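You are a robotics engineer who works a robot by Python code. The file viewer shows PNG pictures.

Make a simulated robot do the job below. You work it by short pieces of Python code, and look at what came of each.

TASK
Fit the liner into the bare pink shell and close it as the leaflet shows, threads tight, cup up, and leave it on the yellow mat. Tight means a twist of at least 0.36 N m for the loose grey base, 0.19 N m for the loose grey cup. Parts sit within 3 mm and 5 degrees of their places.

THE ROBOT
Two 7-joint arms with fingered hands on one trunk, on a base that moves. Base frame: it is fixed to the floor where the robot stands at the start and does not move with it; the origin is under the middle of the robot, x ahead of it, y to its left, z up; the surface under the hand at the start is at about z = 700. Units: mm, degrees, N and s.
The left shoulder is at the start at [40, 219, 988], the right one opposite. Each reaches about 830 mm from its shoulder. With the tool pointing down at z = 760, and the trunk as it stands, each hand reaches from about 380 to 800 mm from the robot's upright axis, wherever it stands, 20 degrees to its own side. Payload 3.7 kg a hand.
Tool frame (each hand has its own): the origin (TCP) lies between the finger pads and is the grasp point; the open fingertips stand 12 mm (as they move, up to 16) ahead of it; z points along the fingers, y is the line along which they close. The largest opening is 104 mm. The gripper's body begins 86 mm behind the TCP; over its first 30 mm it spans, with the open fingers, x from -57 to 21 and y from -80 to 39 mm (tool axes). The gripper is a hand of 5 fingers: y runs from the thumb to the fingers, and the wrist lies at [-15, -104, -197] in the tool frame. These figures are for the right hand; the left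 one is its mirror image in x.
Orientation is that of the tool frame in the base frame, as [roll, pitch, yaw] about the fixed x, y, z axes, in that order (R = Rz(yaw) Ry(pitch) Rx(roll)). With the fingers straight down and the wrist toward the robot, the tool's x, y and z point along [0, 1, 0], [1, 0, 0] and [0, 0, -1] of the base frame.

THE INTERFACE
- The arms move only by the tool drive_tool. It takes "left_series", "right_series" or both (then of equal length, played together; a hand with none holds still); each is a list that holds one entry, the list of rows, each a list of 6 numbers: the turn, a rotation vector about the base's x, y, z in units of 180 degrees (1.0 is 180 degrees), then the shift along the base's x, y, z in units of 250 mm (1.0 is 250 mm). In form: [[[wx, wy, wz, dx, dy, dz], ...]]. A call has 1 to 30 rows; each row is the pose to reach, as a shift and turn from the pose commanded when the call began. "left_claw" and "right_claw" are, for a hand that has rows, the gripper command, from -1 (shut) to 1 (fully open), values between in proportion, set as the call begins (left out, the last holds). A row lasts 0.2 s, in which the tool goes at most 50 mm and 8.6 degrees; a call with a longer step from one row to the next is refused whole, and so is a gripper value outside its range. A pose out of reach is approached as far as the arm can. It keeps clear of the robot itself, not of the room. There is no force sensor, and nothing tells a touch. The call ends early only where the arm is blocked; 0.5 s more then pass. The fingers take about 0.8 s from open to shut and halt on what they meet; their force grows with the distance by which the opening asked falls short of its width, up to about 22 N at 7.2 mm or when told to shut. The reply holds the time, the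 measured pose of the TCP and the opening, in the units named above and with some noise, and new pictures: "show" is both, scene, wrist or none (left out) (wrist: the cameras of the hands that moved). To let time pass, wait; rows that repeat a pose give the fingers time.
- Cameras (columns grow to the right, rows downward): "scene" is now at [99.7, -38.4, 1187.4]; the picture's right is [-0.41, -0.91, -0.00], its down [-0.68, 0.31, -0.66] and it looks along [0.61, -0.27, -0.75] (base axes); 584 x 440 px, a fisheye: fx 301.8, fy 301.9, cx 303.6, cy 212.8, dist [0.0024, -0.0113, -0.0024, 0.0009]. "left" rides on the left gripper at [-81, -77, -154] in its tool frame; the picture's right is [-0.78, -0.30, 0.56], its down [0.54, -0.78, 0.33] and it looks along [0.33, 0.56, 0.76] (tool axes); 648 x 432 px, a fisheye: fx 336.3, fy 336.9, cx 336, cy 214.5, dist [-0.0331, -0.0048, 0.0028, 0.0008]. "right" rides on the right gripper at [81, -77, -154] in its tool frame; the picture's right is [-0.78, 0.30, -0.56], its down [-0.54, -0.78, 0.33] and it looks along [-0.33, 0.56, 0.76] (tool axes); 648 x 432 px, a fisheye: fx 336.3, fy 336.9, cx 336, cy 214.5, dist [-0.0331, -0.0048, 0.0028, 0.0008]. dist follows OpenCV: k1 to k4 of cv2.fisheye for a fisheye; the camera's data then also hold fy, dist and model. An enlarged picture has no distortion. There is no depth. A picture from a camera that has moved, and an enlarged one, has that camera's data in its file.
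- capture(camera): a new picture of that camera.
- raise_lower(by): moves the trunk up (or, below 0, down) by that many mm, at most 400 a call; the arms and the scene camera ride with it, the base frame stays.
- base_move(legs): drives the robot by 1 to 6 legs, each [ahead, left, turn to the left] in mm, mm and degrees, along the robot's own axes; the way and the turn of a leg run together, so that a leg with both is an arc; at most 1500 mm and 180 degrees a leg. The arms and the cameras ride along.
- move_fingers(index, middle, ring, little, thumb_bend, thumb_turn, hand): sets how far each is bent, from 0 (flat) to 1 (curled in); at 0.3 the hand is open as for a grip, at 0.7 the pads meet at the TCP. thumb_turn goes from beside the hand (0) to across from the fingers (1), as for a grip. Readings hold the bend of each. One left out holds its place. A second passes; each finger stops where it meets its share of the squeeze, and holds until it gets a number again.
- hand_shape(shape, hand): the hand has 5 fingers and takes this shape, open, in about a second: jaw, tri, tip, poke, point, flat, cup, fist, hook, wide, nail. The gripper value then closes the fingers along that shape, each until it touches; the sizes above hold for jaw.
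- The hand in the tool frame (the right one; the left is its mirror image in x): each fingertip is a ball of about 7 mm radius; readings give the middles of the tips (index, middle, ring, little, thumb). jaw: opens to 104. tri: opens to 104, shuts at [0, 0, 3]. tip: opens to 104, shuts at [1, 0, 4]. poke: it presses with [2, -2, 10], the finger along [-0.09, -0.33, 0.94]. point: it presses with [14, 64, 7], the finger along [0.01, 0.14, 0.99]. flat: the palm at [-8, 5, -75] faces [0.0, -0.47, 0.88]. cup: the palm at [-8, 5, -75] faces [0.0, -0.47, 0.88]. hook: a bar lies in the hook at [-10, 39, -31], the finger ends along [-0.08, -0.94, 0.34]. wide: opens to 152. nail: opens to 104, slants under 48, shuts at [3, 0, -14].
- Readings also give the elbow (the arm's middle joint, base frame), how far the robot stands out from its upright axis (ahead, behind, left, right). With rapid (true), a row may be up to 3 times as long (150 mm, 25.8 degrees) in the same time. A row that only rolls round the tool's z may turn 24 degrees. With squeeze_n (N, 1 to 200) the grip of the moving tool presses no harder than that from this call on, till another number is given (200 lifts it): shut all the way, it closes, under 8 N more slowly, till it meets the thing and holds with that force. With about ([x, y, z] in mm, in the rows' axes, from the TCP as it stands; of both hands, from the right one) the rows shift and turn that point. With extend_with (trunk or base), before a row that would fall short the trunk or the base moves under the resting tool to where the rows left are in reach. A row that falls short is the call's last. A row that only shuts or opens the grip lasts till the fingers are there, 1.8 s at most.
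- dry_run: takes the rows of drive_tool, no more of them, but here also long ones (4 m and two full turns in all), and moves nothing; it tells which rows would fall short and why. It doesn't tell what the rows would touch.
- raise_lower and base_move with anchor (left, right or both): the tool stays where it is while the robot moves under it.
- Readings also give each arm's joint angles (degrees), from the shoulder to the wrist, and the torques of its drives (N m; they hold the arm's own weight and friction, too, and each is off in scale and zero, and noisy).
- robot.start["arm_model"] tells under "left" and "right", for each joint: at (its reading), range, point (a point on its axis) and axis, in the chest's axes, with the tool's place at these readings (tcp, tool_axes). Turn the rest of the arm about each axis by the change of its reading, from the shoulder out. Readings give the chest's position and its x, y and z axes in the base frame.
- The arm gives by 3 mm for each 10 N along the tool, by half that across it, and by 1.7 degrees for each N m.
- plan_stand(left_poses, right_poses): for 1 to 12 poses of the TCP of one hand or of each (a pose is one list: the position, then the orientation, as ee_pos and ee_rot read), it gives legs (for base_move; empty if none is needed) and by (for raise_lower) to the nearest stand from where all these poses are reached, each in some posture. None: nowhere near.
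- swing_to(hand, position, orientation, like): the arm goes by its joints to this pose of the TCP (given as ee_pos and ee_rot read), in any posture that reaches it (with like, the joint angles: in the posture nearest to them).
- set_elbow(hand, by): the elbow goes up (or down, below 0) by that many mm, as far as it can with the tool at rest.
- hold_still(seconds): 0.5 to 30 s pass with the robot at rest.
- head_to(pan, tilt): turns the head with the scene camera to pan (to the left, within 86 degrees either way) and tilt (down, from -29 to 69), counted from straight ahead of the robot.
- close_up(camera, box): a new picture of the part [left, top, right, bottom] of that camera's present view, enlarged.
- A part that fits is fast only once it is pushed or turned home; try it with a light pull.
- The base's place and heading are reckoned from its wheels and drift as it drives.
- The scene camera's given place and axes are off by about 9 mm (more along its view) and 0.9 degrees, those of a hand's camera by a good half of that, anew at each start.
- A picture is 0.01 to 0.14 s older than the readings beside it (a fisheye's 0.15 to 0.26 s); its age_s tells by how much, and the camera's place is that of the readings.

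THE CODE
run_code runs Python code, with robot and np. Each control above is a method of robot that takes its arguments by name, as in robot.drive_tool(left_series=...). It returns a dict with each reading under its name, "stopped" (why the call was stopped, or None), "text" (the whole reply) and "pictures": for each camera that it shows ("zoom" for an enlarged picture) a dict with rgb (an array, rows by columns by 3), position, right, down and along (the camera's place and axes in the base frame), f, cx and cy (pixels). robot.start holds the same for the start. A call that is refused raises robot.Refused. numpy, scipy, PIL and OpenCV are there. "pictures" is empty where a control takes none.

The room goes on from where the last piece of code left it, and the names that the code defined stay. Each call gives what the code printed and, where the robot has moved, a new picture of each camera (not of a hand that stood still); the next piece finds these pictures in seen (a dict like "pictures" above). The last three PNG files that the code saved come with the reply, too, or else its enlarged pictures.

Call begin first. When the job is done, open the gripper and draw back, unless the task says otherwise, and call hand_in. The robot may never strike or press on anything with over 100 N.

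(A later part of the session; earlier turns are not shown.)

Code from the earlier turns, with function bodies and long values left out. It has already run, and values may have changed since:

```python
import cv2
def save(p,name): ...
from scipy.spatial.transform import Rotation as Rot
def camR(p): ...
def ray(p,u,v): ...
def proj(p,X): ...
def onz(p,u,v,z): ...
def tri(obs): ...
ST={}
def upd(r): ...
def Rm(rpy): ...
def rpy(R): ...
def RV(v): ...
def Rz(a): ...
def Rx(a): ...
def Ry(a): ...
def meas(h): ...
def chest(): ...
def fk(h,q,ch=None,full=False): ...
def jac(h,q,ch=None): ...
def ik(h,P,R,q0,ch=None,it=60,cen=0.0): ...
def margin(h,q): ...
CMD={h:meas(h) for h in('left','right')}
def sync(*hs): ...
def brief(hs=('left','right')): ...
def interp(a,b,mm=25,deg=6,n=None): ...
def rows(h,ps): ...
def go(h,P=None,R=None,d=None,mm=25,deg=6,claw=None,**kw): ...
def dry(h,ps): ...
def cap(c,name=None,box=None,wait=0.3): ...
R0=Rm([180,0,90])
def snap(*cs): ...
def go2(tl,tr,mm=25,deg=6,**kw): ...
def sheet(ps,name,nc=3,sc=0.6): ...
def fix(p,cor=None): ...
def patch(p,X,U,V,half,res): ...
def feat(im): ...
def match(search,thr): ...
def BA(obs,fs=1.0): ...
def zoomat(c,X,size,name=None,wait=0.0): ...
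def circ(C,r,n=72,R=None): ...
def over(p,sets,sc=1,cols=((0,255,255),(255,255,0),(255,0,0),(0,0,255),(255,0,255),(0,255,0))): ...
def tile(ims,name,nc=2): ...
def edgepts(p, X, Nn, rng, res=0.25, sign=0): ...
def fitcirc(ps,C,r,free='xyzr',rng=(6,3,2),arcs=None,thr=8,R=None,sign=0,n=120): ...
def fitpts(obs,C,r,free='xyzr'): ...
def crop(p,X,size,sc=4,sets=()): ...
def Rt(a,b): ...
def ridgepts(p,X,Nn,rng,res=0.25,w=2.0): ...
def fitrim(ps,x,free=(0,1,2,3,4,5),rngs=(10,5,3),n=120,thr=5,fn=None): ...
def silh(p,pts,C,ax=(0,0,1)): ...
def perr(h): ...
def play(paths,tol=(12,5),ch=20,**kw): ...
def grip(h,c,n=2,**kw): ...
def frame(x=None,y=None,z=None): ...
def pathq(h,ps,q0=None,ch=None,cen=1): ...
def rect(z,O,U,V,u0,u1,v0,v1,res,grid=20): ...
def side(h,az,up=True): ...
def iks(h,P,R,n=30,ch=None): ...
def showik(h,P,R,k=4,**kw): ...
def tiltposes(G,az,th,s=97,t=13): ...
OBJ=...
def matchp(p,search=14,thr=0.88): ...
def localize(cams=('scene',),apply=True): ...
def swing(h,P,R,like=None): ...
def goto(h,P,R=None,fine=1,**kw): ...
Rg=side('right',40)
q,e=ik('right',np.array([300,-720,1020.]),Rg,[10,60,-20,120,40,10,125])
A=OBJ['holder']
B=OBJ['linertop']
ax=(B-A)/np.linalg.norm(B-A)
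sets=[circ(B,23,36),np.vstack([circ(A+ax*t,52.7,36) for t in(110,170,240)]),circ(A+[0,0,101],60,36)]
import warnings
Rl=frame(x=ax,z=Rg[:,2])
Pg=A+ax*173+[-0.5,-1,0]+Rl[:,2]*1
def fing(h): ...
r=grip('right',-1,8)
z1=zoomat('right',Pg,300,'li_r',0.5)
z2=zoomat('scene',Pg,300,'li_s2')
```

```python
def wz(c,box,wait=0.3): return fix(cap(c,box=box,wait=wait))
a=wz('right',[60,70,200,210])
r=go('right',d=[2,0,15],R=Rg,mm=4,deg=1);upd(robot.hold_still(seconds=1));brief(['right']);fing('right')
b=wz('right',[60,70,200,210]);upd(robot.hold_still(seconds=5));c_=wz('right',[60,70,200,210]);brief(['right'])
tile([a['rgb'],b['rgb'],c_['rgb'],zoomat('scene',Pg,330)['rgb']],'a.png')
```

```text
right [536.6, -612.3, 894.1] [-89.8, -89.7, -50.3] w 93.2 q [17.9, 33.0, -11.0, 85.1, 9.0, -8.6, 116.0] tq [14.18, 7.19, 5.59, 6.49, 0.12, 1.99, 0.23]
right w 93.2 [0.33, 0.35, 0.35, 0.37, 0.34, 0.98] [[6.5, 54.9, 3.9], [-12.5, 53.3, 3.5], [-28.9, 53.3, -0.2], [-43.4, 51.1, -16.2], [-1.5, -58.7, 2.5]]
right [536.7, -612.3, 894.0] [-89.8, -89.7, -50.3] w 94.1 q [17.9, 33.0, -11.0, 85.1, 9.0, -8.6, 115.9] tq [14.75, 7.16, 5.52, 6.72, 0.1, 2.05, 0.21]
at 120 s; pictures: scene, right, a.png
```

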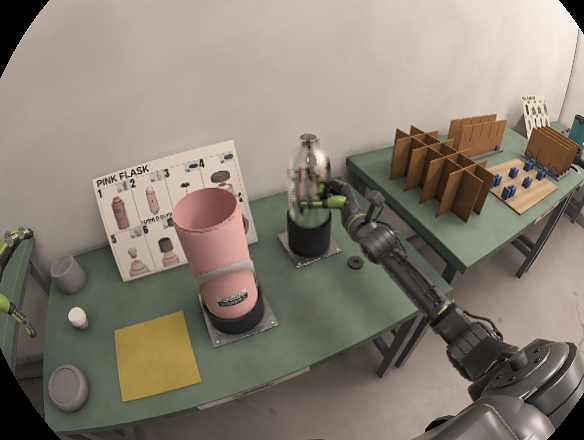

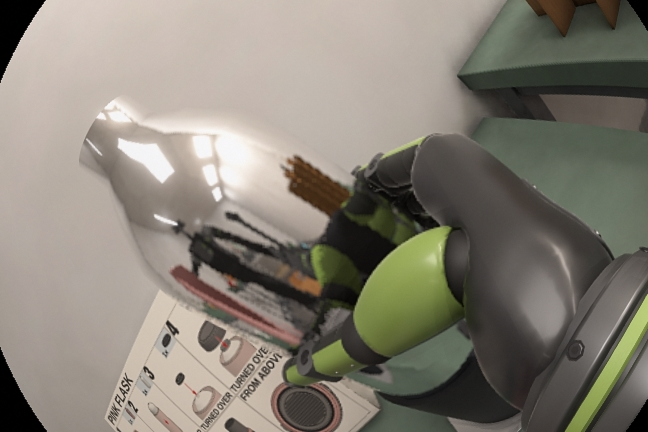

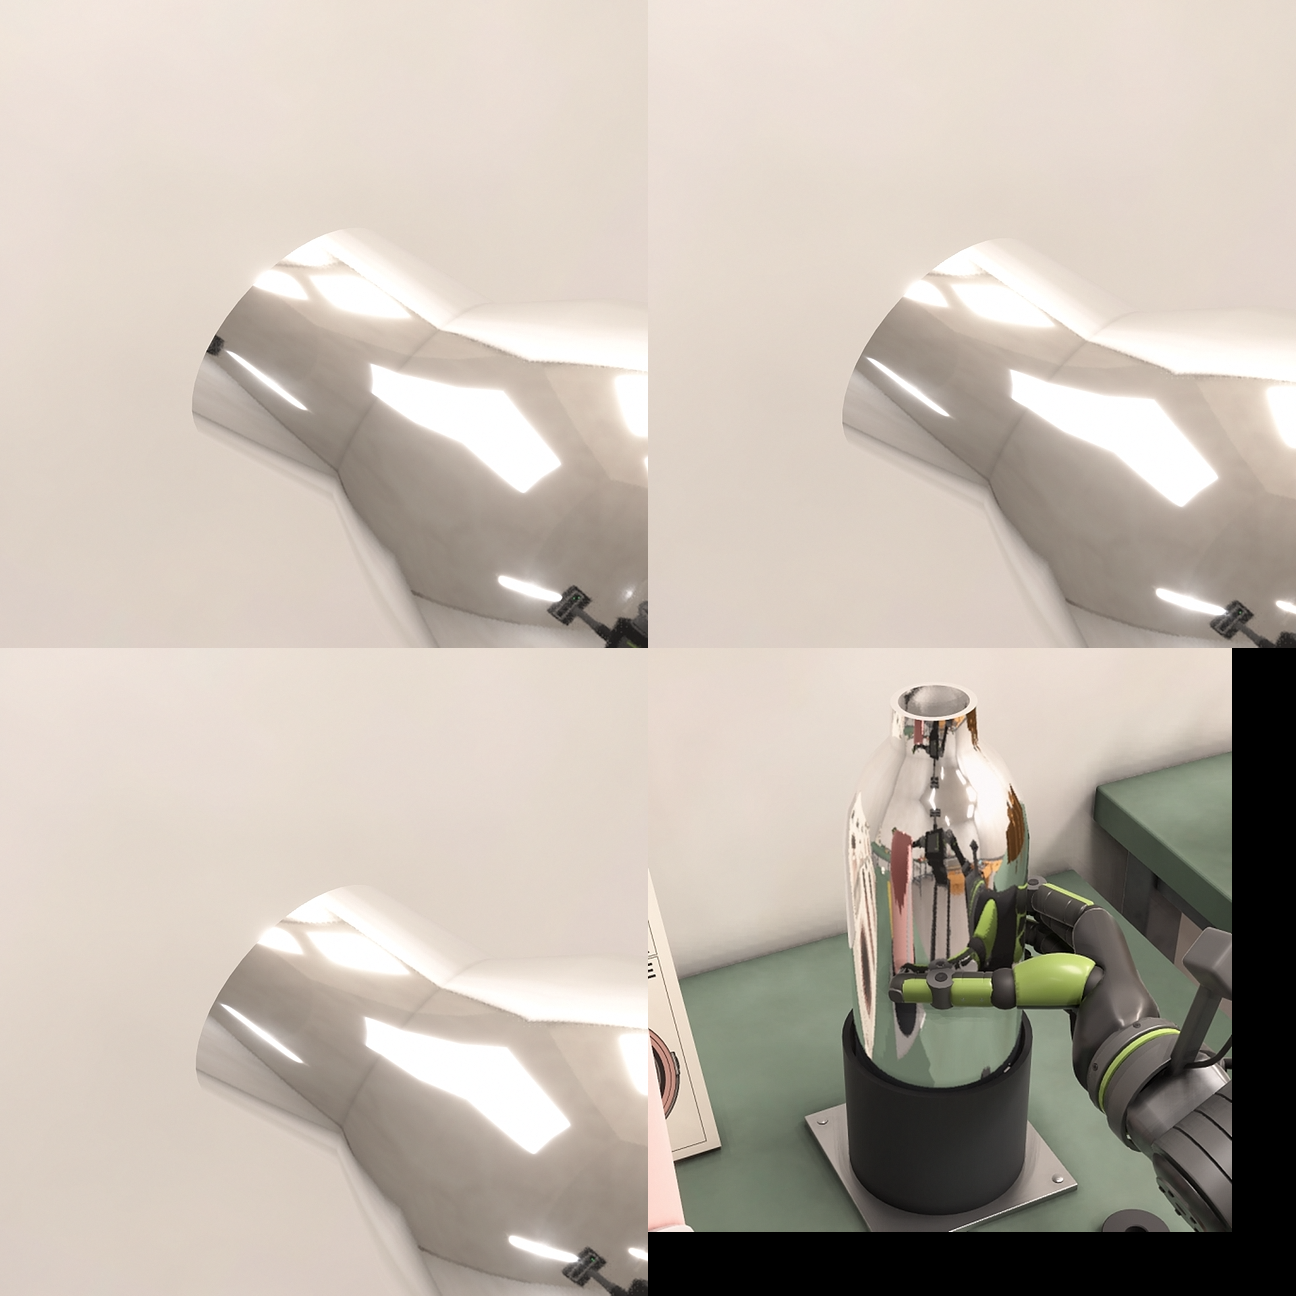

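```python
r=go('right',d=[0,0,125],mm=12);brief(['right']);fing('right')
def path(*way,mm=20,deg=5):
    ps=[]
    for a,b in zip(way[:-1],way[1:]): ps+=interp(a,b,mm,deg)
    return ps
Pf=np.array([450,-670,1030.])
flip=[(Pf+[0,0,40*t],Rz(-15*t)@RV(Rg[:,2]*-180*t)@Rg) for t in np.linspace(0,1,29)]
ps=interp(CMD['right'],flip[0],mm=45)+flip[1:]
print(len(ps),dry('right',ps[-30:]))
for o in pathq('right',ps)[::4]:print(o)
print(flip[14][1],flip[-1][1])
z=zoomat('scene',meas('right')[0]-[0,0,20],400,'li_s3',0.4);save(z,'a.png')
```

```text
right [534.7, -613.0, 1020.3] [-89.8, -89.7, -50.3] w 98.4 q [27.4, 43.8, -14.5, 98.1, 15.7, -26.5, 121.8] tq [14.47, 8.06, 7.26, 5.02, -0.24, 1.91, 0.24]
right w 98.4 [0.31, 0.35, 0.36, 0.37, 0.31, 0.98] [[5.2, 56.7, 2.6], [-11.4, 52.0, 3.8], [-28.4, 51.9, 1.2], [-43.4, 51.1, -16.2], [-0.5, -60.1, 0.9]]
31 right hand would fall short: row 30 (row 30: joint 5, 7 at its end (1 is at the shoulder); short by 0.0 mm and 19.0 degrees; another posture of the arm reaches the last pose; with extend_with the robot looks for a place from which the rows are in reach)
right fingertips at the last pose, as now bent (base frame): [[427.0, -617.0, 1065.0], [430.0, -621.0, 1082.0], [428.0, -623.0, 1098.0], [413.0, -631.0, 1113.0], [475.0, -724.0, 1071.0]]
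(array([ 20.19,  43.05,  -4.52, 102.46,  25.21, -27.48, 110.27]), np.float64(0.006201494385065406), np.float64(41.53545348141809))
(array([  5.78,  41.35,  11.98, 108.58,  39.93, -19.7 ,  83.91]), np.float64(0.00039982776168486764), np.float64(35.41744429575691))
(array([  5.19,  46.45,   5.04, 101.51,  38.04,   5.52,  67.88]), np.float64(1.095640347370262e-05), np.float64(42.494369573190355))
(array([ 9.7 , 51.83, -3.39, 91.82, 28.58, 27.49, 59.59]), np.float64(9.528465017729382e-06), np.float64(52.17897939777842))
(array([17.38, 54.62, -9.75, 81.73, 16.33, 44.64, 51.64]), np.float64(4.4132645338485365e-07), np.float64(62.27469204737959))
(array([ 25.96,  56.63, -14.25,  73.39,   3.18,  57.88,  42.47]), np.float64(6.18505731940162e-08), np.float64(57.115243621149475))
(array([ 34.29,  59.58, -18.7 ,  68.92,  -9.4 ,  66.62,  31.44]), np.float64(2.8857847635699533e-05), np.float64(48.38052191211871))
(array([ 42.13,  64.31, -24.93,  69.67, -20.73,  69.54,  19.42]), np.float64(0.0001786416497515122), np.float64(45.45988746526152))
[[-0.54 -0.    0.84]
 [ 0.84  0.    0.54]
 [-0.    1.    0.  ]] [[ 0.   -0.42  0.91]
 [-0.    0.91  0.42]
 [-1.   -0.   -0.  ]]
at 122 s; pictures: scene, right, a.png
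```

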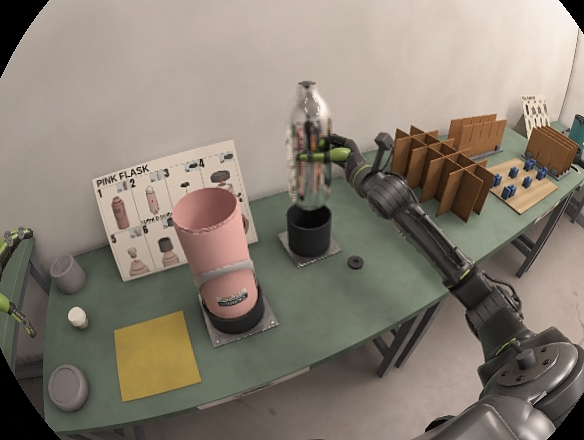

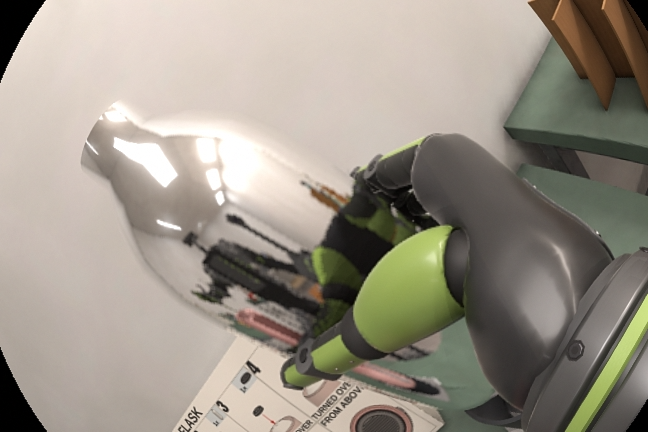

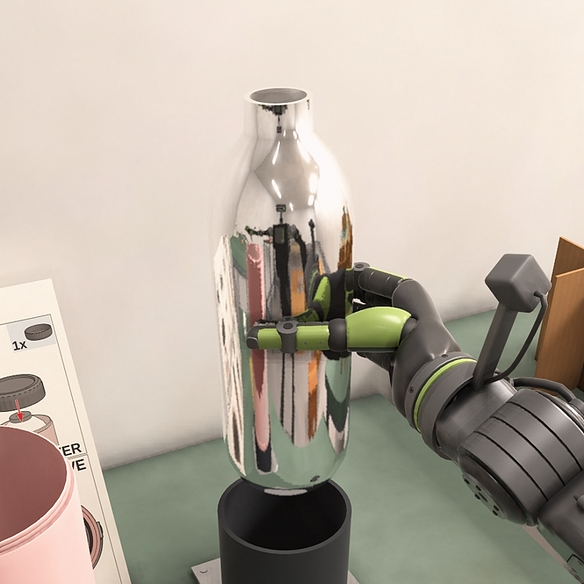

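```python
def mkflip(P1,P2,az1,az2,n=24):
    return [(np.array(P1)+(np.array(P2)-P1)*t,Rz(az1+(az2-az1)*t)@RV([-180*t,0,0])@side('right',0)) for t in np.linspace(0,1,n+1)]
for P1,P2,a1,a2 in [([450,-670,1030],[450,-600,1150],40,30),([450,-670,1000],[450,-670,1000],40,20),([450,-670,1000],[450,-600,1100],30,10),([450,-670,1000],[450,-600,1100],50,25),([480,-650,1060],[430,-540,1190],40,20)]:
    fl=mkflip(P1,P2,a1,a2,22);ps=interp(CMD['right'],fl[0],n=2)+fl[1:]+interp(fl[-1],(np.array([415,-350,1190.]),side('right',30,False)),n=4)+[(np.array([415,-350,1050.]),side('right',30,False))]
    print(P1,P2,a1,a2,dry('right',ps).split('\n')[0])
```

```text
[450, -670, 1030] [450, -600, 1150] 40 30 right hand would fall short: row 28, 29 (row 28: joint 6, 7 at its end (1 is at the shoulder); short by 20.0 mm and 111.0 degrees; another posture of the arm reaches the last pose; with extend_with the robot looks for a place from which the rows are in reach)
[450, -670, 1000] [450, -670, 1000] 40 20 right hand would fall short: row 28, 29 (row 28: joint 6, 7 at its end (1 is at the shoulder); short by 29.0 mm and 109.0 degrees; another posture of the arm reaches the last pose; with extend_with the robot looks for a place from which the rows are in reach)
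[450, -670, 1000] [450, -600, 1100] 30 10 right hand would fall short: row 28, 29 (row 28: joint 6, 7 at its end (1 is at the shoulder); short by 21.0 mm and 112.0 degrees; another posture of the arm reaches the last pose; with extend_with the robot looks for a place from which the rows are in reach)
[450, -670, 1000] [450, -600, 1100] 50 25 right hand would fall short: row 28, 29 (row 28: joint 6, 7 at its end (1 is at the shoulder); short by 21.0 mm and 111.0 degrees; another posture of the arm reaches the last pose; with extend_with the robot looks for a place from which the rows are in reach)
[480, -650, 1060] [430, -540, 1190] 40 20 right hand would fall short: row 28, 29 (row 28: joint 6, 7 at its end (1 is at the shoulder); short by 15.0 mm and 112.0 degrees; another posture of the arm reaches the last pose; with extend_with the robot looks for a place from which the rows are in reach)
at 122 s; pictures: scene
```

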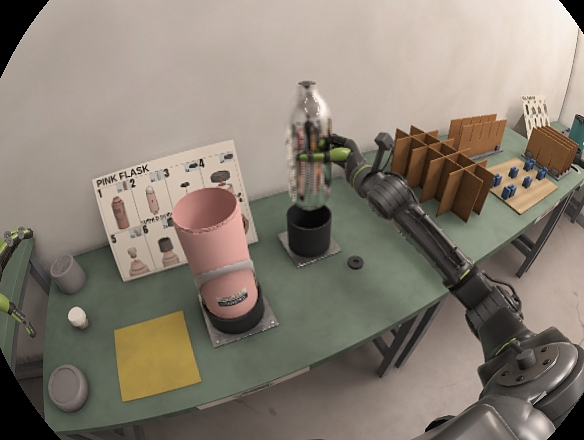

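```python
def rows(h,ps):
    p0,R0_=CMD[h];out=[];prev=np.zeros(3)
    for p,R in ps:
        v=Rot.from_matrix(R@R0_.T).as_rotvec();n=np.linalg.norm(v)
        if n>1e-6:
            v2=v*(1-2*np.pi/n)
            if np.linalg.norm(v2-prev)<np.linalg.norm(v-prev): v=v2
        prev=v;out.append([float(x) for x in np.r_[v/np.pi,(p-p0)/250]])
    return [out]
for P1,P2,a1,a2 in [([450,-670,1030],[450,-600,1150],40,30),([450,-670,1000],[450,-670,1000],40,20),([480,-650,1060],[430,-540,1190],40,20)]:
    fl=mkflip(P1,P2,a1,a2,22);ps=interp(CMD['right'],fl[0],n=2)+fl[1:]+interp(fl[-1],(np.array([415,-350,1190.]),side('right',30,False)),n=4)+[(np.array([415,-350,1050.]),side('right',30,False))]
    print(P1,P2,a1,a2,dry('right',ps).split('\n')[0])
```

```text
[450, -670, 1030] [450, -600, 1150] 40 30 every row is in reach
[450, -670, 1000] [450, -670, 1000] 40 20 every row is in reach
[480, -650, 1060] [430, -540, 1190] 40 20 every row is in reach
at 122 s; pictures: scene
```

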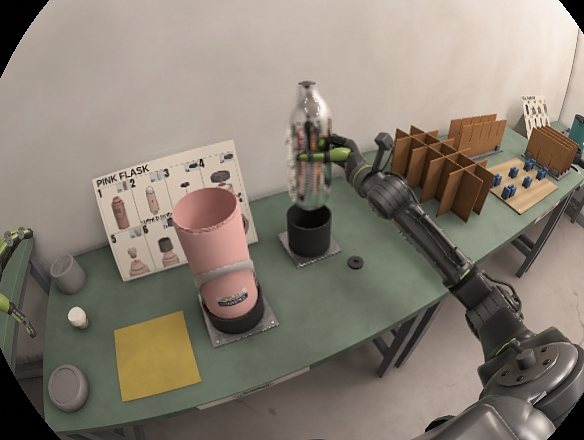

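```python
fl=mkflip([450,-670,1015],[450,-670,1015],40,20,45)
r=go('right',*fl[0],mm=12)
r=play({'right':fl[1:16]});brief(['right']);fing('right')
z=zoomat('scene',meas('right')[0],420,None,0.4);save(z,'a.png')
```

```text
right [449.2, -671.4, 1014.5] [89.9, -30.5, 123.5] w 97.9 q [8.4, 33.5, 12.0, 92.2, -17.6, 24.5, 94.7] tq [11.99, 9.55, 4.99, 6.2, 0.79, 1.14, 0.13]
right w 97.9 [0.33, 0.36, 0.36, 0.38, 0.31, 0.97] [[5.4, 54.9, 3.4], [-10.5, 52.4, 4.9], [-28.5, 51.3, 0.9], [-43.1, 49.9, -14.8], [-0.6, -59.8, 0.7]]
at 128 s; pictures: scene, right, a.png
```

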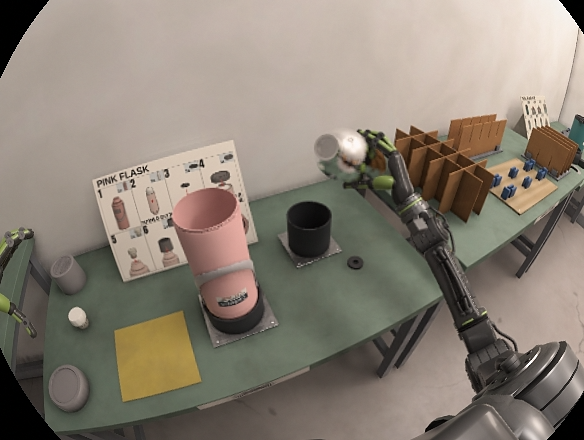

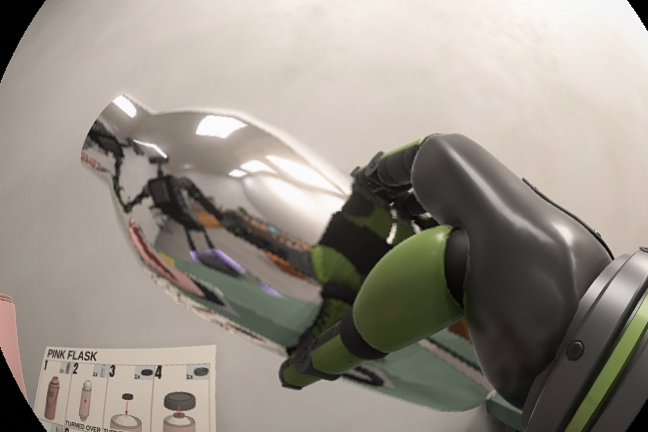

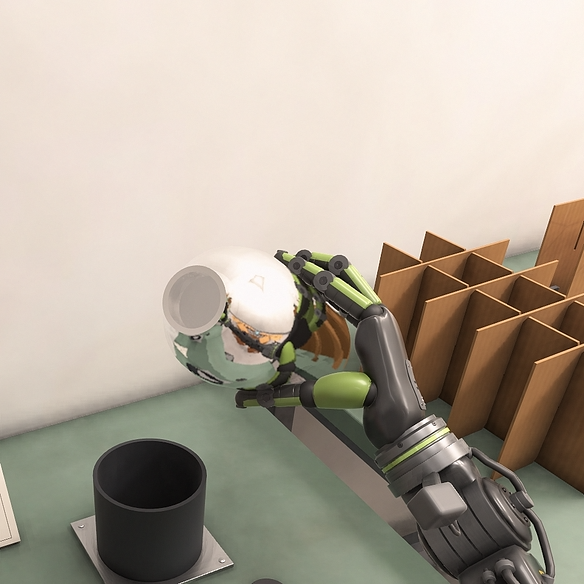

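```python
r=play({'right':fl[16:]},ch=30);brief(['right']);fing('right')
upd(robot.hold_still(seconds=0.5))
P,R=meas('right')
za=zoomat('scene',P+[0,0,15],400,None,0.2);zb=zoomat('right',P-[0,0,120],160);zc=zoomat('scene',P+[0,0,130],150);zd=zoomat('scene',P-[0,0,110],150)
tile([za['rgb'],zb['rgb'],zc['rgb'],zd['rgb']],'a.png')
```

```text
right [448.9, -669.3, 1014.2] [-177.5, 89.7, -157.1] w 101.0 q [27.6, 48.7, 6.7, 77.1, -55.7, 74.0, 24.3] tq [13.23, 11.52, 5.98, 4.73, 1.88, -0.91, 0.06]
right w 101.0 [0.31, 0.35, 0.36, 0.39, 0.34, 0.98] [[6.0, 57.0, 3.1], [-10.1, 52.5, 4.5], [-26.3, 51.7, 0.9], [-43.7, 49.8, -15.6], [-0.2, -59.6, 1.8]]
at 135 s; pictures: scene, right, a.png
```

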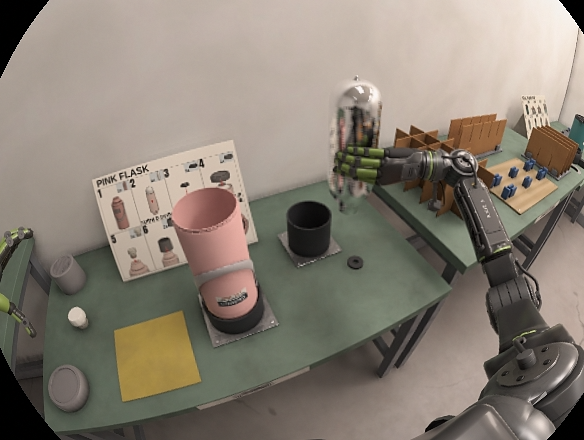

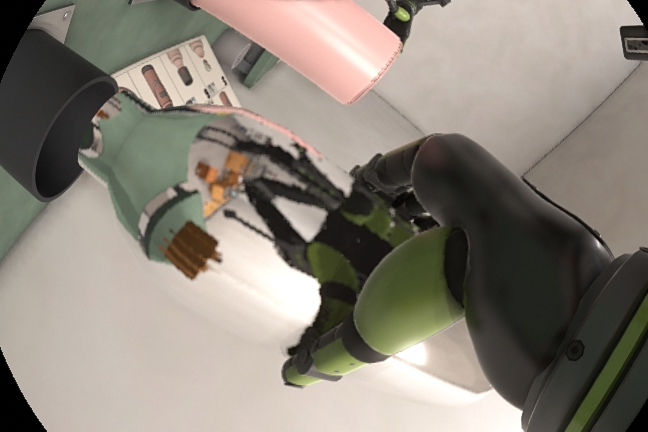

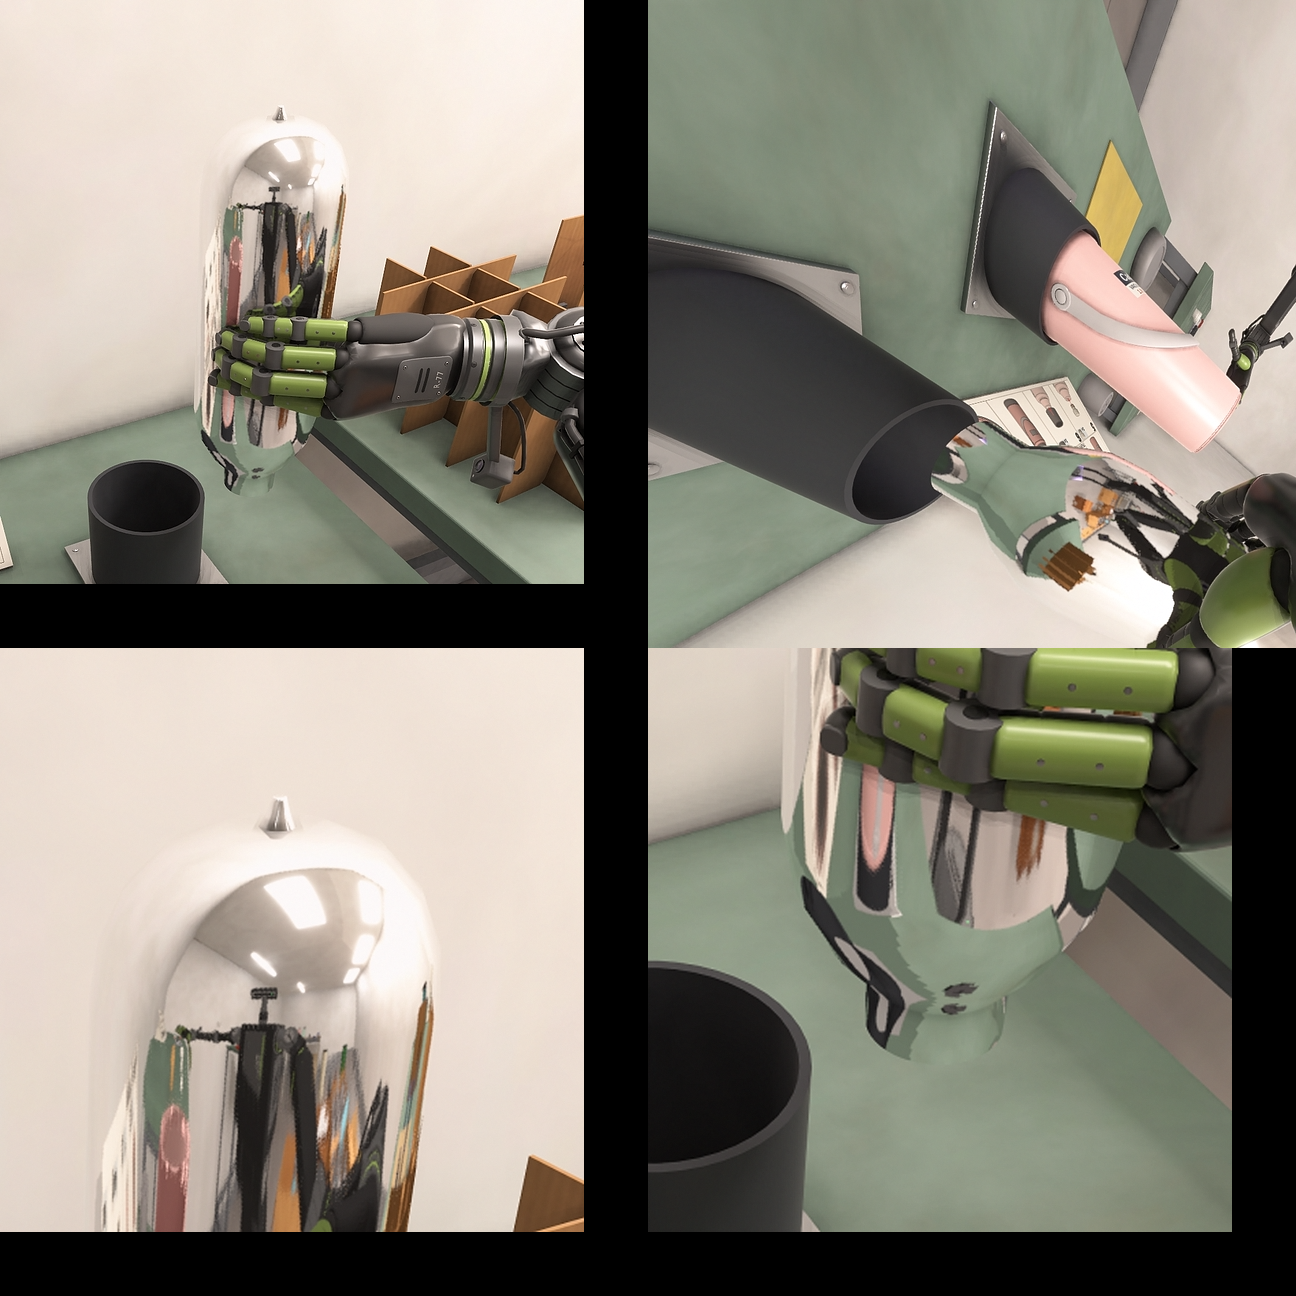

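```python
Rd=side('right',30,False)
r=go('right',[450,-620,1200],Rz(5)@CMD['right'][1],mm=15)
r=go('right',[415,-350,1200],Rd,mm=18)
upd(robot.head_to(pan=-8,tilt=25))
r=goto('left',[400,-40,1080],Rz(-60)@Ry(-25)@R0,fine=0)
upd(robot.hold_still(seconds=1));brief();fing('right')
P,R=meas('right')
zs=[zoomat('scene',P+[0,0,-10],430,None,0.2),zoomat('left',P+[0,0,-10],430),zoomat('right',P-[0,0,150],160)]
def linersets(M,T): 
    a=(T-M)/np.linalg.norm(T-M);Q=frame(y=[0,1,0],z=a)
    return [circ(M,23,36,Q),np.vstack([circ(M+a*t,50,36,Q) for t in(85,170,255)]),[T],circ(OBJ['shell'],57,48)]
sets=linersets(P-[0,0,143],P+[0,0,172])
tile([over(z,sets) for z in zs],'a.png')
```

```text
left [398.9, -39.7, 1081.7] [155.0, -0.3, 30.1] w 151.1 q [71.6, 61.8, -42.1, 91.2, 115.0, -68.9, -33.5] tq [13.83, 3.52, 5.5, 0.1, 0.51, 0.87, 0.14]
right [412.5, -349.1, 1200.0] [131.1, 89.7, 161.2] w 99.2 q [62.9, 36.4, -27.9, 108.8, -85.3, 49.0, 79.3] tq [16.31, 1.47, 6.84, 0.86, 0.39, -1.96, 0.03]
right w 99.2 [0.34, 0.35, 0.35, 0.39, 0.33, 0.98] [[6.1, 54.6, 4.2], [-9.9, 53.0, 4.4], [-27.0, 51.7, 1.0], [-43.3, 48.3, -15.1], [0.5, -57.5, 1.2]]
at 147 s; pictures: scene, right, left, a.png
```

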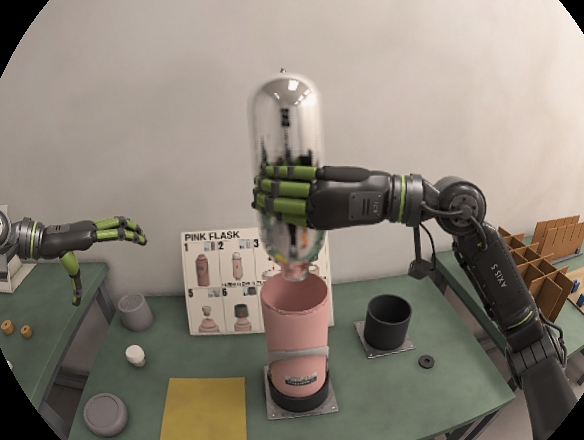

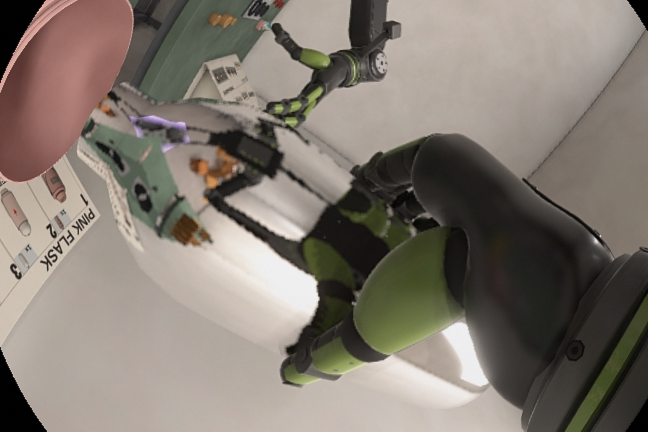

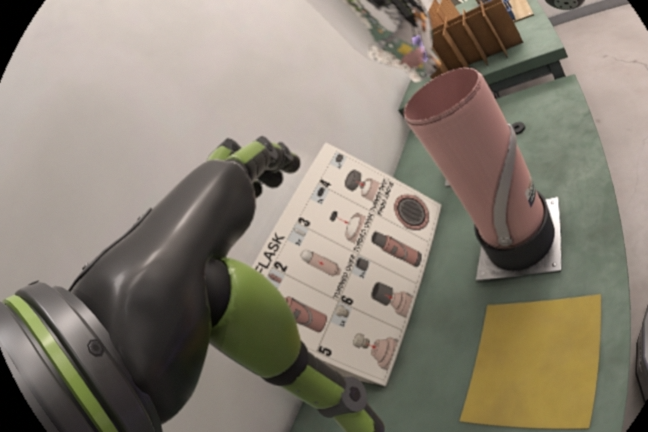

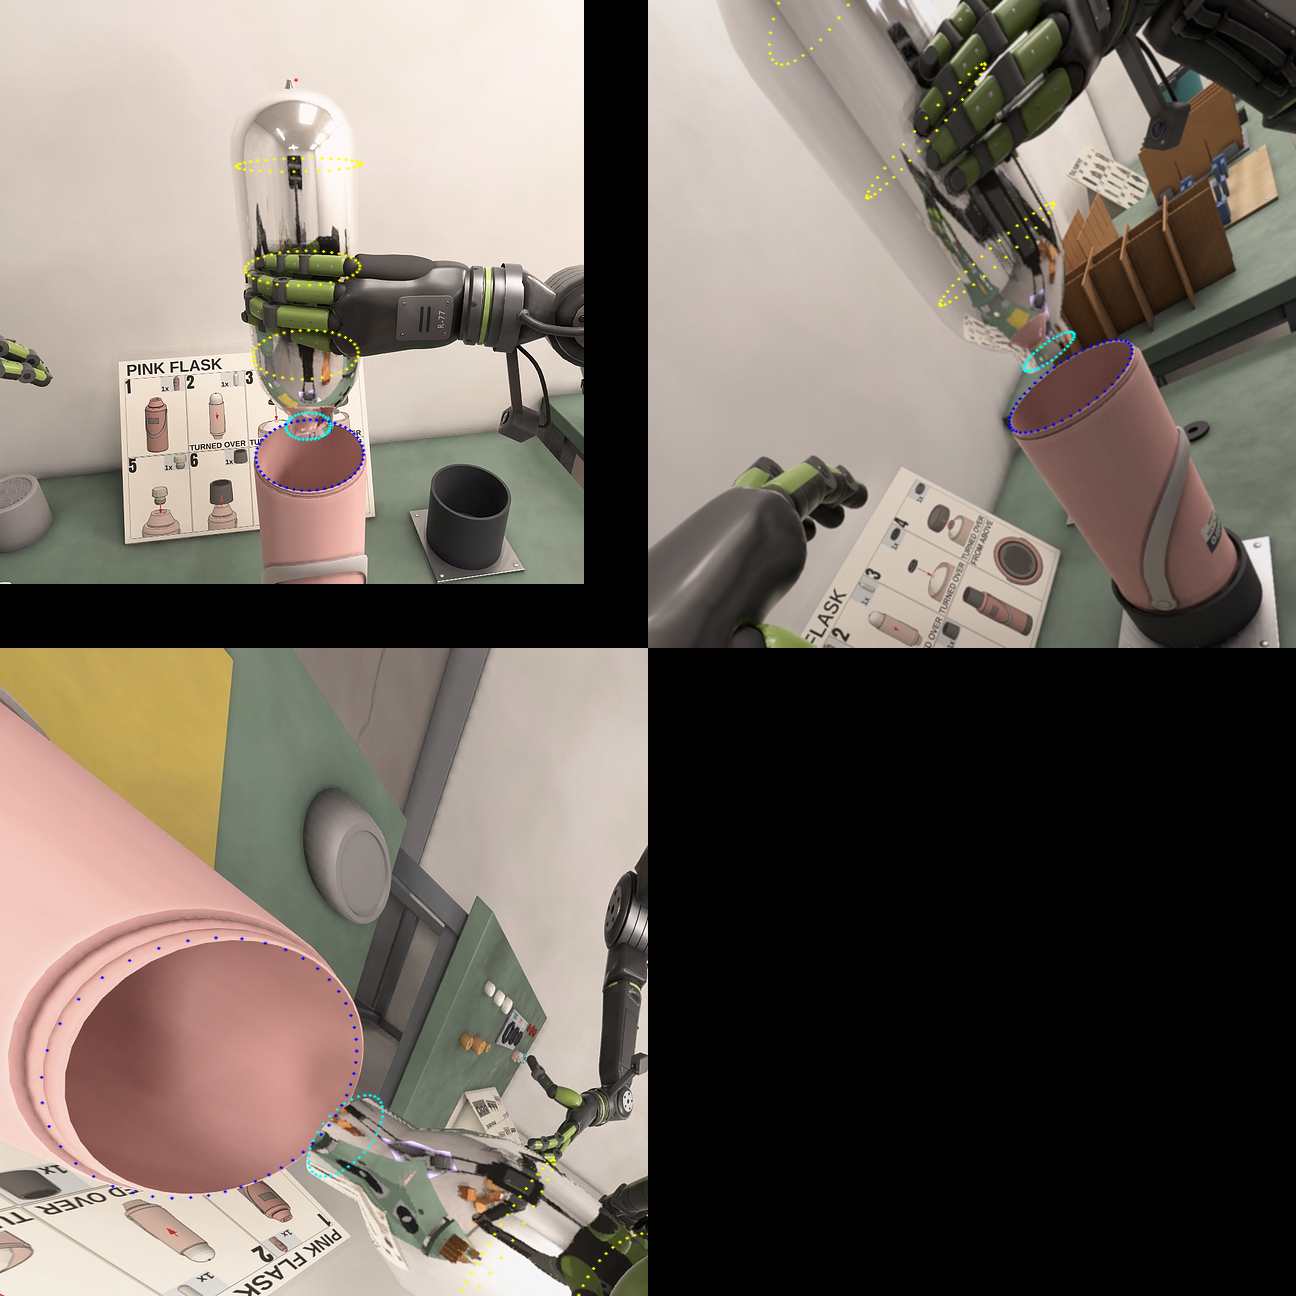

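```python
r=goto('left',[400,-60,1150],Rz(-70)@Ry(-55)@R0,fine=0);upd(robot.hold_still(seconds=1));brief(['left'])
def vrect(z,C,u0,u1,z0,z1,res,grid=20,enh=False):
    d=np.array(C,float)-z['position'];d[2]=0;d/=np.linalg.norm(d);U=np.array([d[1],-d[0],0])
    if enh:
        z=dict(z);lab=cv2.cvtColor(cv2.GaussianBlur(z['rgb'],(0,0),0.7),cv2.COLOR_RGB2LAB);lab[...,0]=cv2.createCLAHE(6,(6,6)).apply(lab[...,0]);z['rgb']=cv2.cvtColor(lab,cv2.COLOR_LAB2RGB)
    return rect(z,np.array([C[0],C[1],0.]),U,np.array([0,0,-1.]),u0,u1,-z1,-z0,res,grid),U
P,R=meas('right');C=OBJ['shell']
zs=[zoomat('scene',[C[0],C[1],1190],430,None,0.2),zoomat('left',[C[0],C[1],1190],430)]
ims=[]
for z in zs:
    im,U=vrect(z,C,-90,90,980,1390,0.36,enh=True);print(U,z['position']);ims.append(im)
tile(ims,'a.png')
```

```text
left [400.6, -61.1, 1147.6] [125.2, 0.0, 19.8] w 151.1 q [58.4, 55.8, -25.5, 85.0, 138.4, -63.0, -53.0] tq [14.01, 6.23, 4.94, 1.15, 0.78, 0.65, 0.14]
[-0.1 -1.   0. ] [  11.34 -309.64 1352.32]
[-0.94 -0.35  0.  ] [ 260.57   68.71 1177.52]
at 150 s; pictures: scene, left, a.png
```

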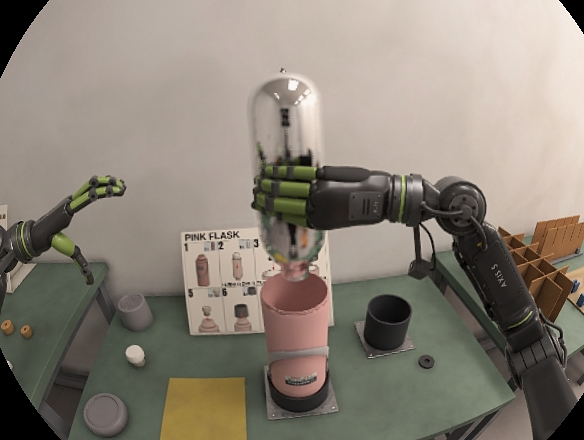

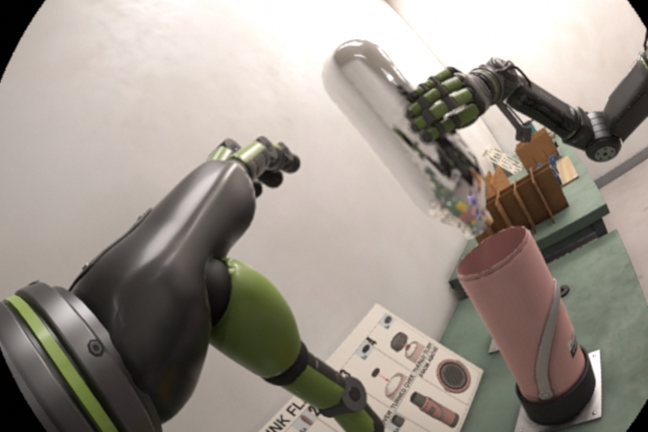

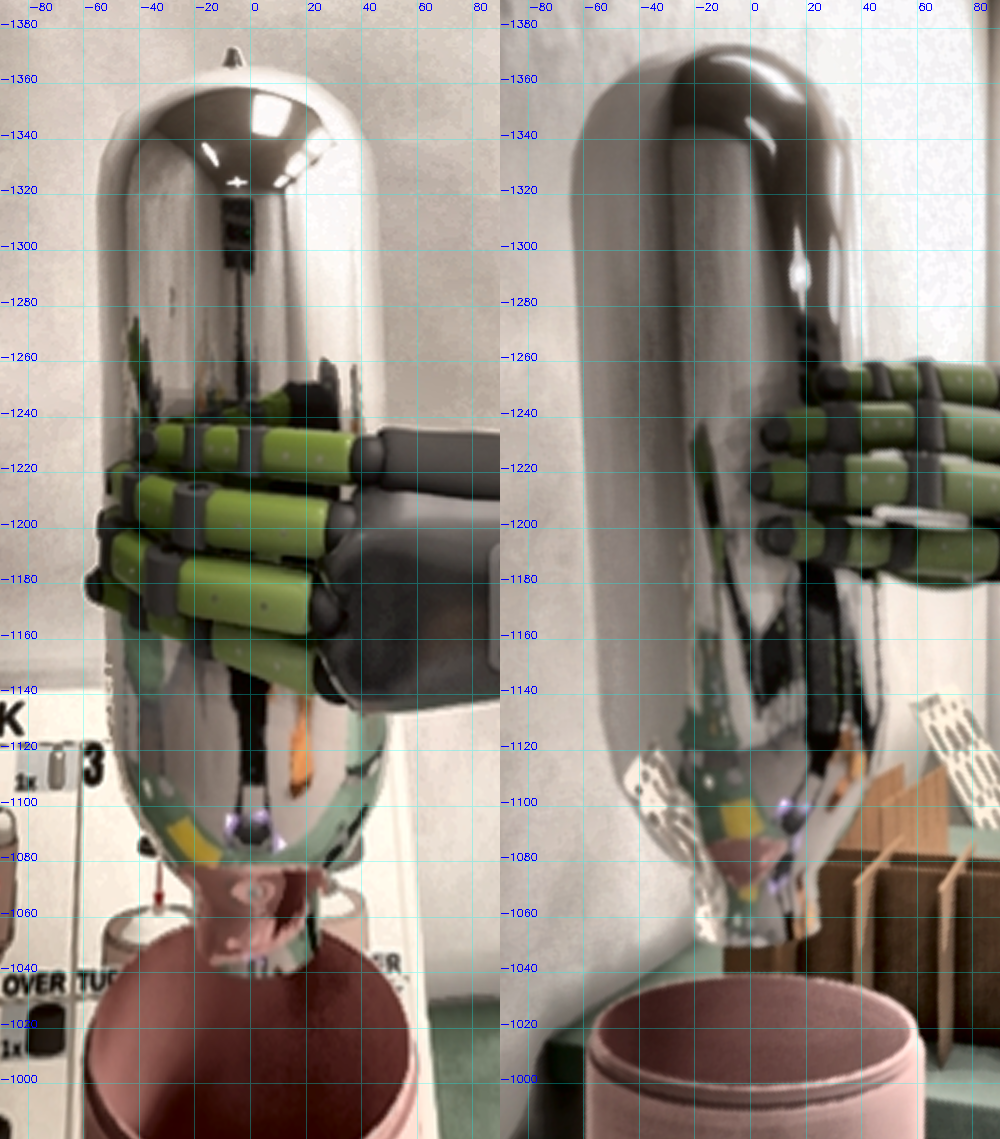

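```python
def align(a,b):
    a=np.array(a,float)/np.linalg.norm(a);b=np.array(b,float)/np.linalg.norm(b);v=np.cross(a,b);s=np.linalg.norm(v)
    return np.eye(3) if s<1e-9 else Rot.from_rotvec(v/s*np.arctan2(s,a@b)).as_matrix()
def xform(h,Q,src,dst,**kw):
    p,R=CMD[h];pm=meas(h)[0]
    return go(h,p+(np.array(dst)+Q@(pm-src))-pm,Q@R,**kw)
OBJ['shell']=np.array([413.2,-348.8,1021.5]);C=OBJ['shell']
M=C+[1.35,-3.6,38.5];Q=align([14.4,5.5,260],[0,0,1])
r=xform('right',Q,M,C+[0,0,10],mm=6,deg=1);upd(robot.hold_still(seconds=0.7));brief(['right'])
def look2(z0,z1,C,cams=('scene','left'),w=90,res=0.36,enh=True,name='a.png',grid=20):
    ims=[];zs=[]
    for c in cams:
        z=zoomat(c,[C[0],C[1],(z0+z1)/2],max(z1-z0,2*w)*1.05,None,0.2);im,U=vrect(z,C,-w,w,z0,z1,res,enh=enh,grid=grid);print(c,U,z['position']);ims.append(im);zs.append(z)
    tile(ims,name,len(ims));return zs
zs=look2(970,1360,C)
```

```text
right [404.1, -349.6, 1172.0] [-6.8, 86.9, 23.5] w 101.0 q [55.2, 37.7, -26.6, 113.5, -86.0, 44.4, 74.3] tq [15.84, 1.67, 6.75, 0.98, 0.44, -1.92, 0.04]
scene [-0.1 -1.   0. ] [  11.14 -309.64 1352.32]
left [-0.94 -0.34  0.  ] [ 260.57   68.61 1177.52]
at 152 s; pictures: scene, right, a.png
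```

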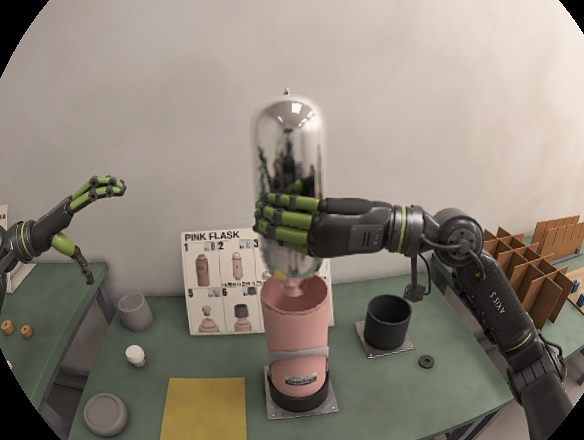

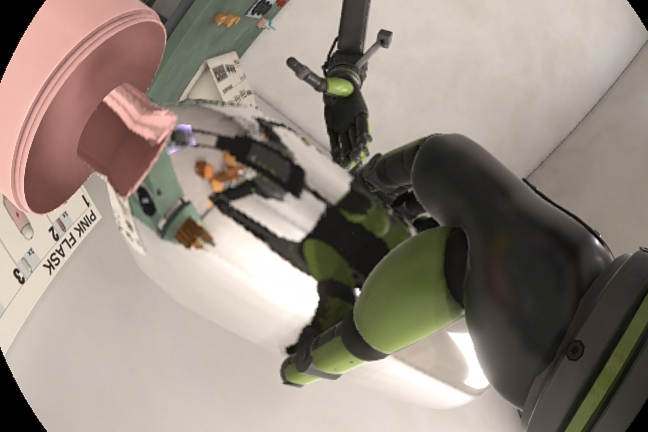

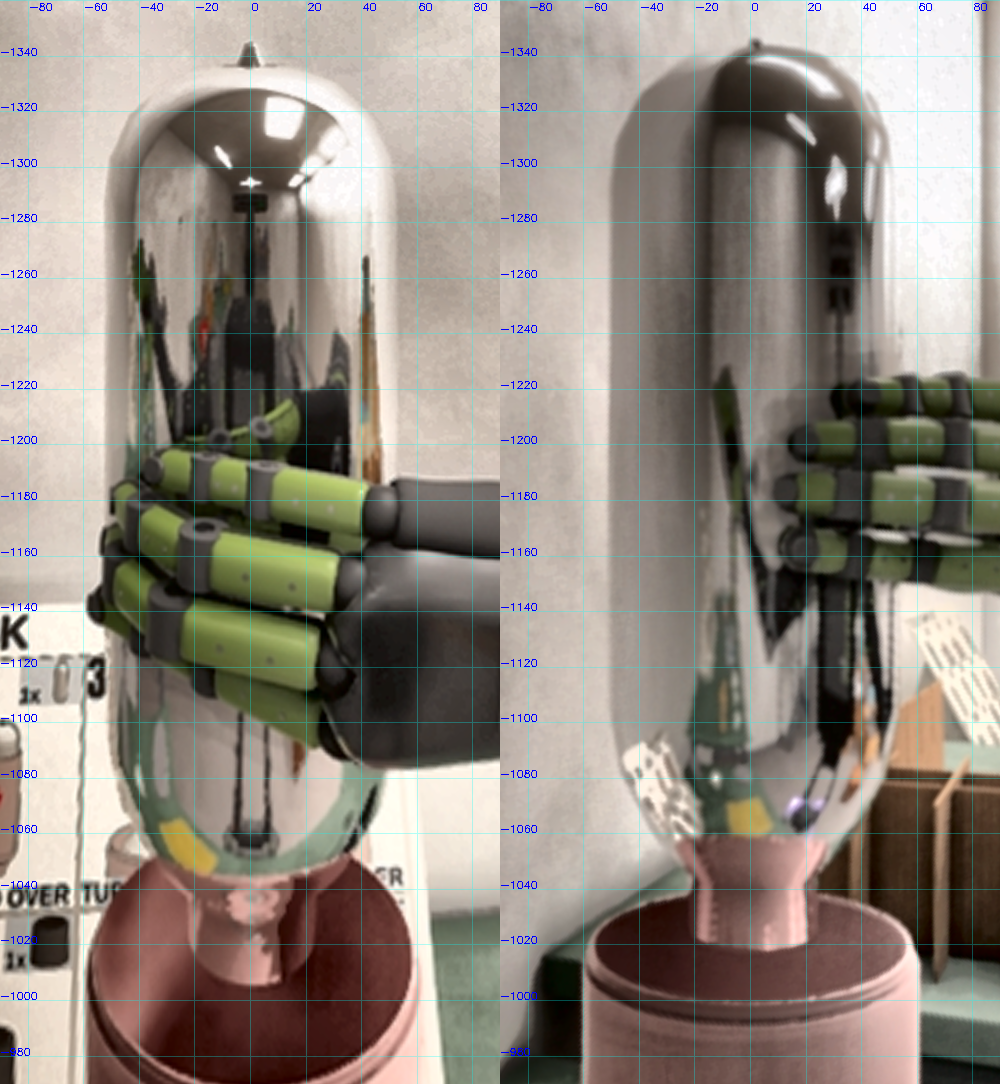

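```python
r=go('right',d=[0,0,-60],mm=8);brief(['right'])
r=go('right',d=[0,0,-52],mm=6);upd(robot.hold_still(seconds=0.5));brief(['right']);fing('right')
zs=look2(970,1260,C)
PL=np.array([C[0],C[1],1180.]);RL=Rz(-55)@R0
print(dry('left',interp(CMD['left'],(PL+[0,0,90],RL),mm=40,deg=8)+interp((PL+[0,0,90],RL),(PL-[0,0,146],RL),mm=50)))
for z in (90,0,-146): showik('left',PL+[0,0,z],RL,k=2,n=8)
```

```text
right [405.5, -350.7, 1111.4] [-7.7, 86.7, 22.6] w 101.0 q [45.1, 38.2, -26.2, 114.9, -84.4, 40.8, 65.1] tq [14.73, 1.71, 6.59, 1.93, 0.64, -1.81, -0.03]
right [403.3, -351.4, 1059.6] [-5.5, 86.8, 24.7] w 100.9 q [36.4, 37.1, -25.1, 114.5, -82.3, 39.4, 55.3] tq [14.66, 3.23, 6.74, 3.64, 0.82, -1.63, 0.0]
right w 100.9 [0.31, 0.35, 0.36, 0.39, 0.33, 0.98] [[5.6, 56.9, 3.1], [-10.4, 52.3, 5.7], [-26.9, 51.4, 1.6], [-43.3, 48.3, -15.1], [0.9, -58.5, 2.0]]
scene [-0.1 -1.   0. ] [  10.94 -309.64 1352.62]
left [-0.94 -0.34  0.  ] [ 260.57   68.71 1177.52]
every row is in reach
left fingertips at the last pose, as now bent (base frame): [[455.0, -421.0, 1047.0], [469.0, -412.0, 1046.0], [483.0, -402.0, 1050.0], [495.0, -388.0, 1071.0], [365.0, -281.0, 1048.0]]
   [123.  -5. -63.  30.  96. -93. -10.] m 18.0 elbow [ 184. -117. 1282.]
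   [ 114.  -18.   -3.   30.   33. -107.  -17.] m 5.0 elbow [ 191. -168. 1248.]
   [ 135.    5. -118.   59.  -35.   61.  169.] m 3.0 elbow [ 154.  -58. 1324.]
   [ 79.   5. -46.  80.  62. -92.   5.] m 23.0 elbow [ 238.  -58. 1055.]
   [  68.  -10.  -23.   80. -143.  107.  172.] m 0.0 elbow [ 219. -135. 1007.]
at 157 s; pictures: scene, right, a.png
```

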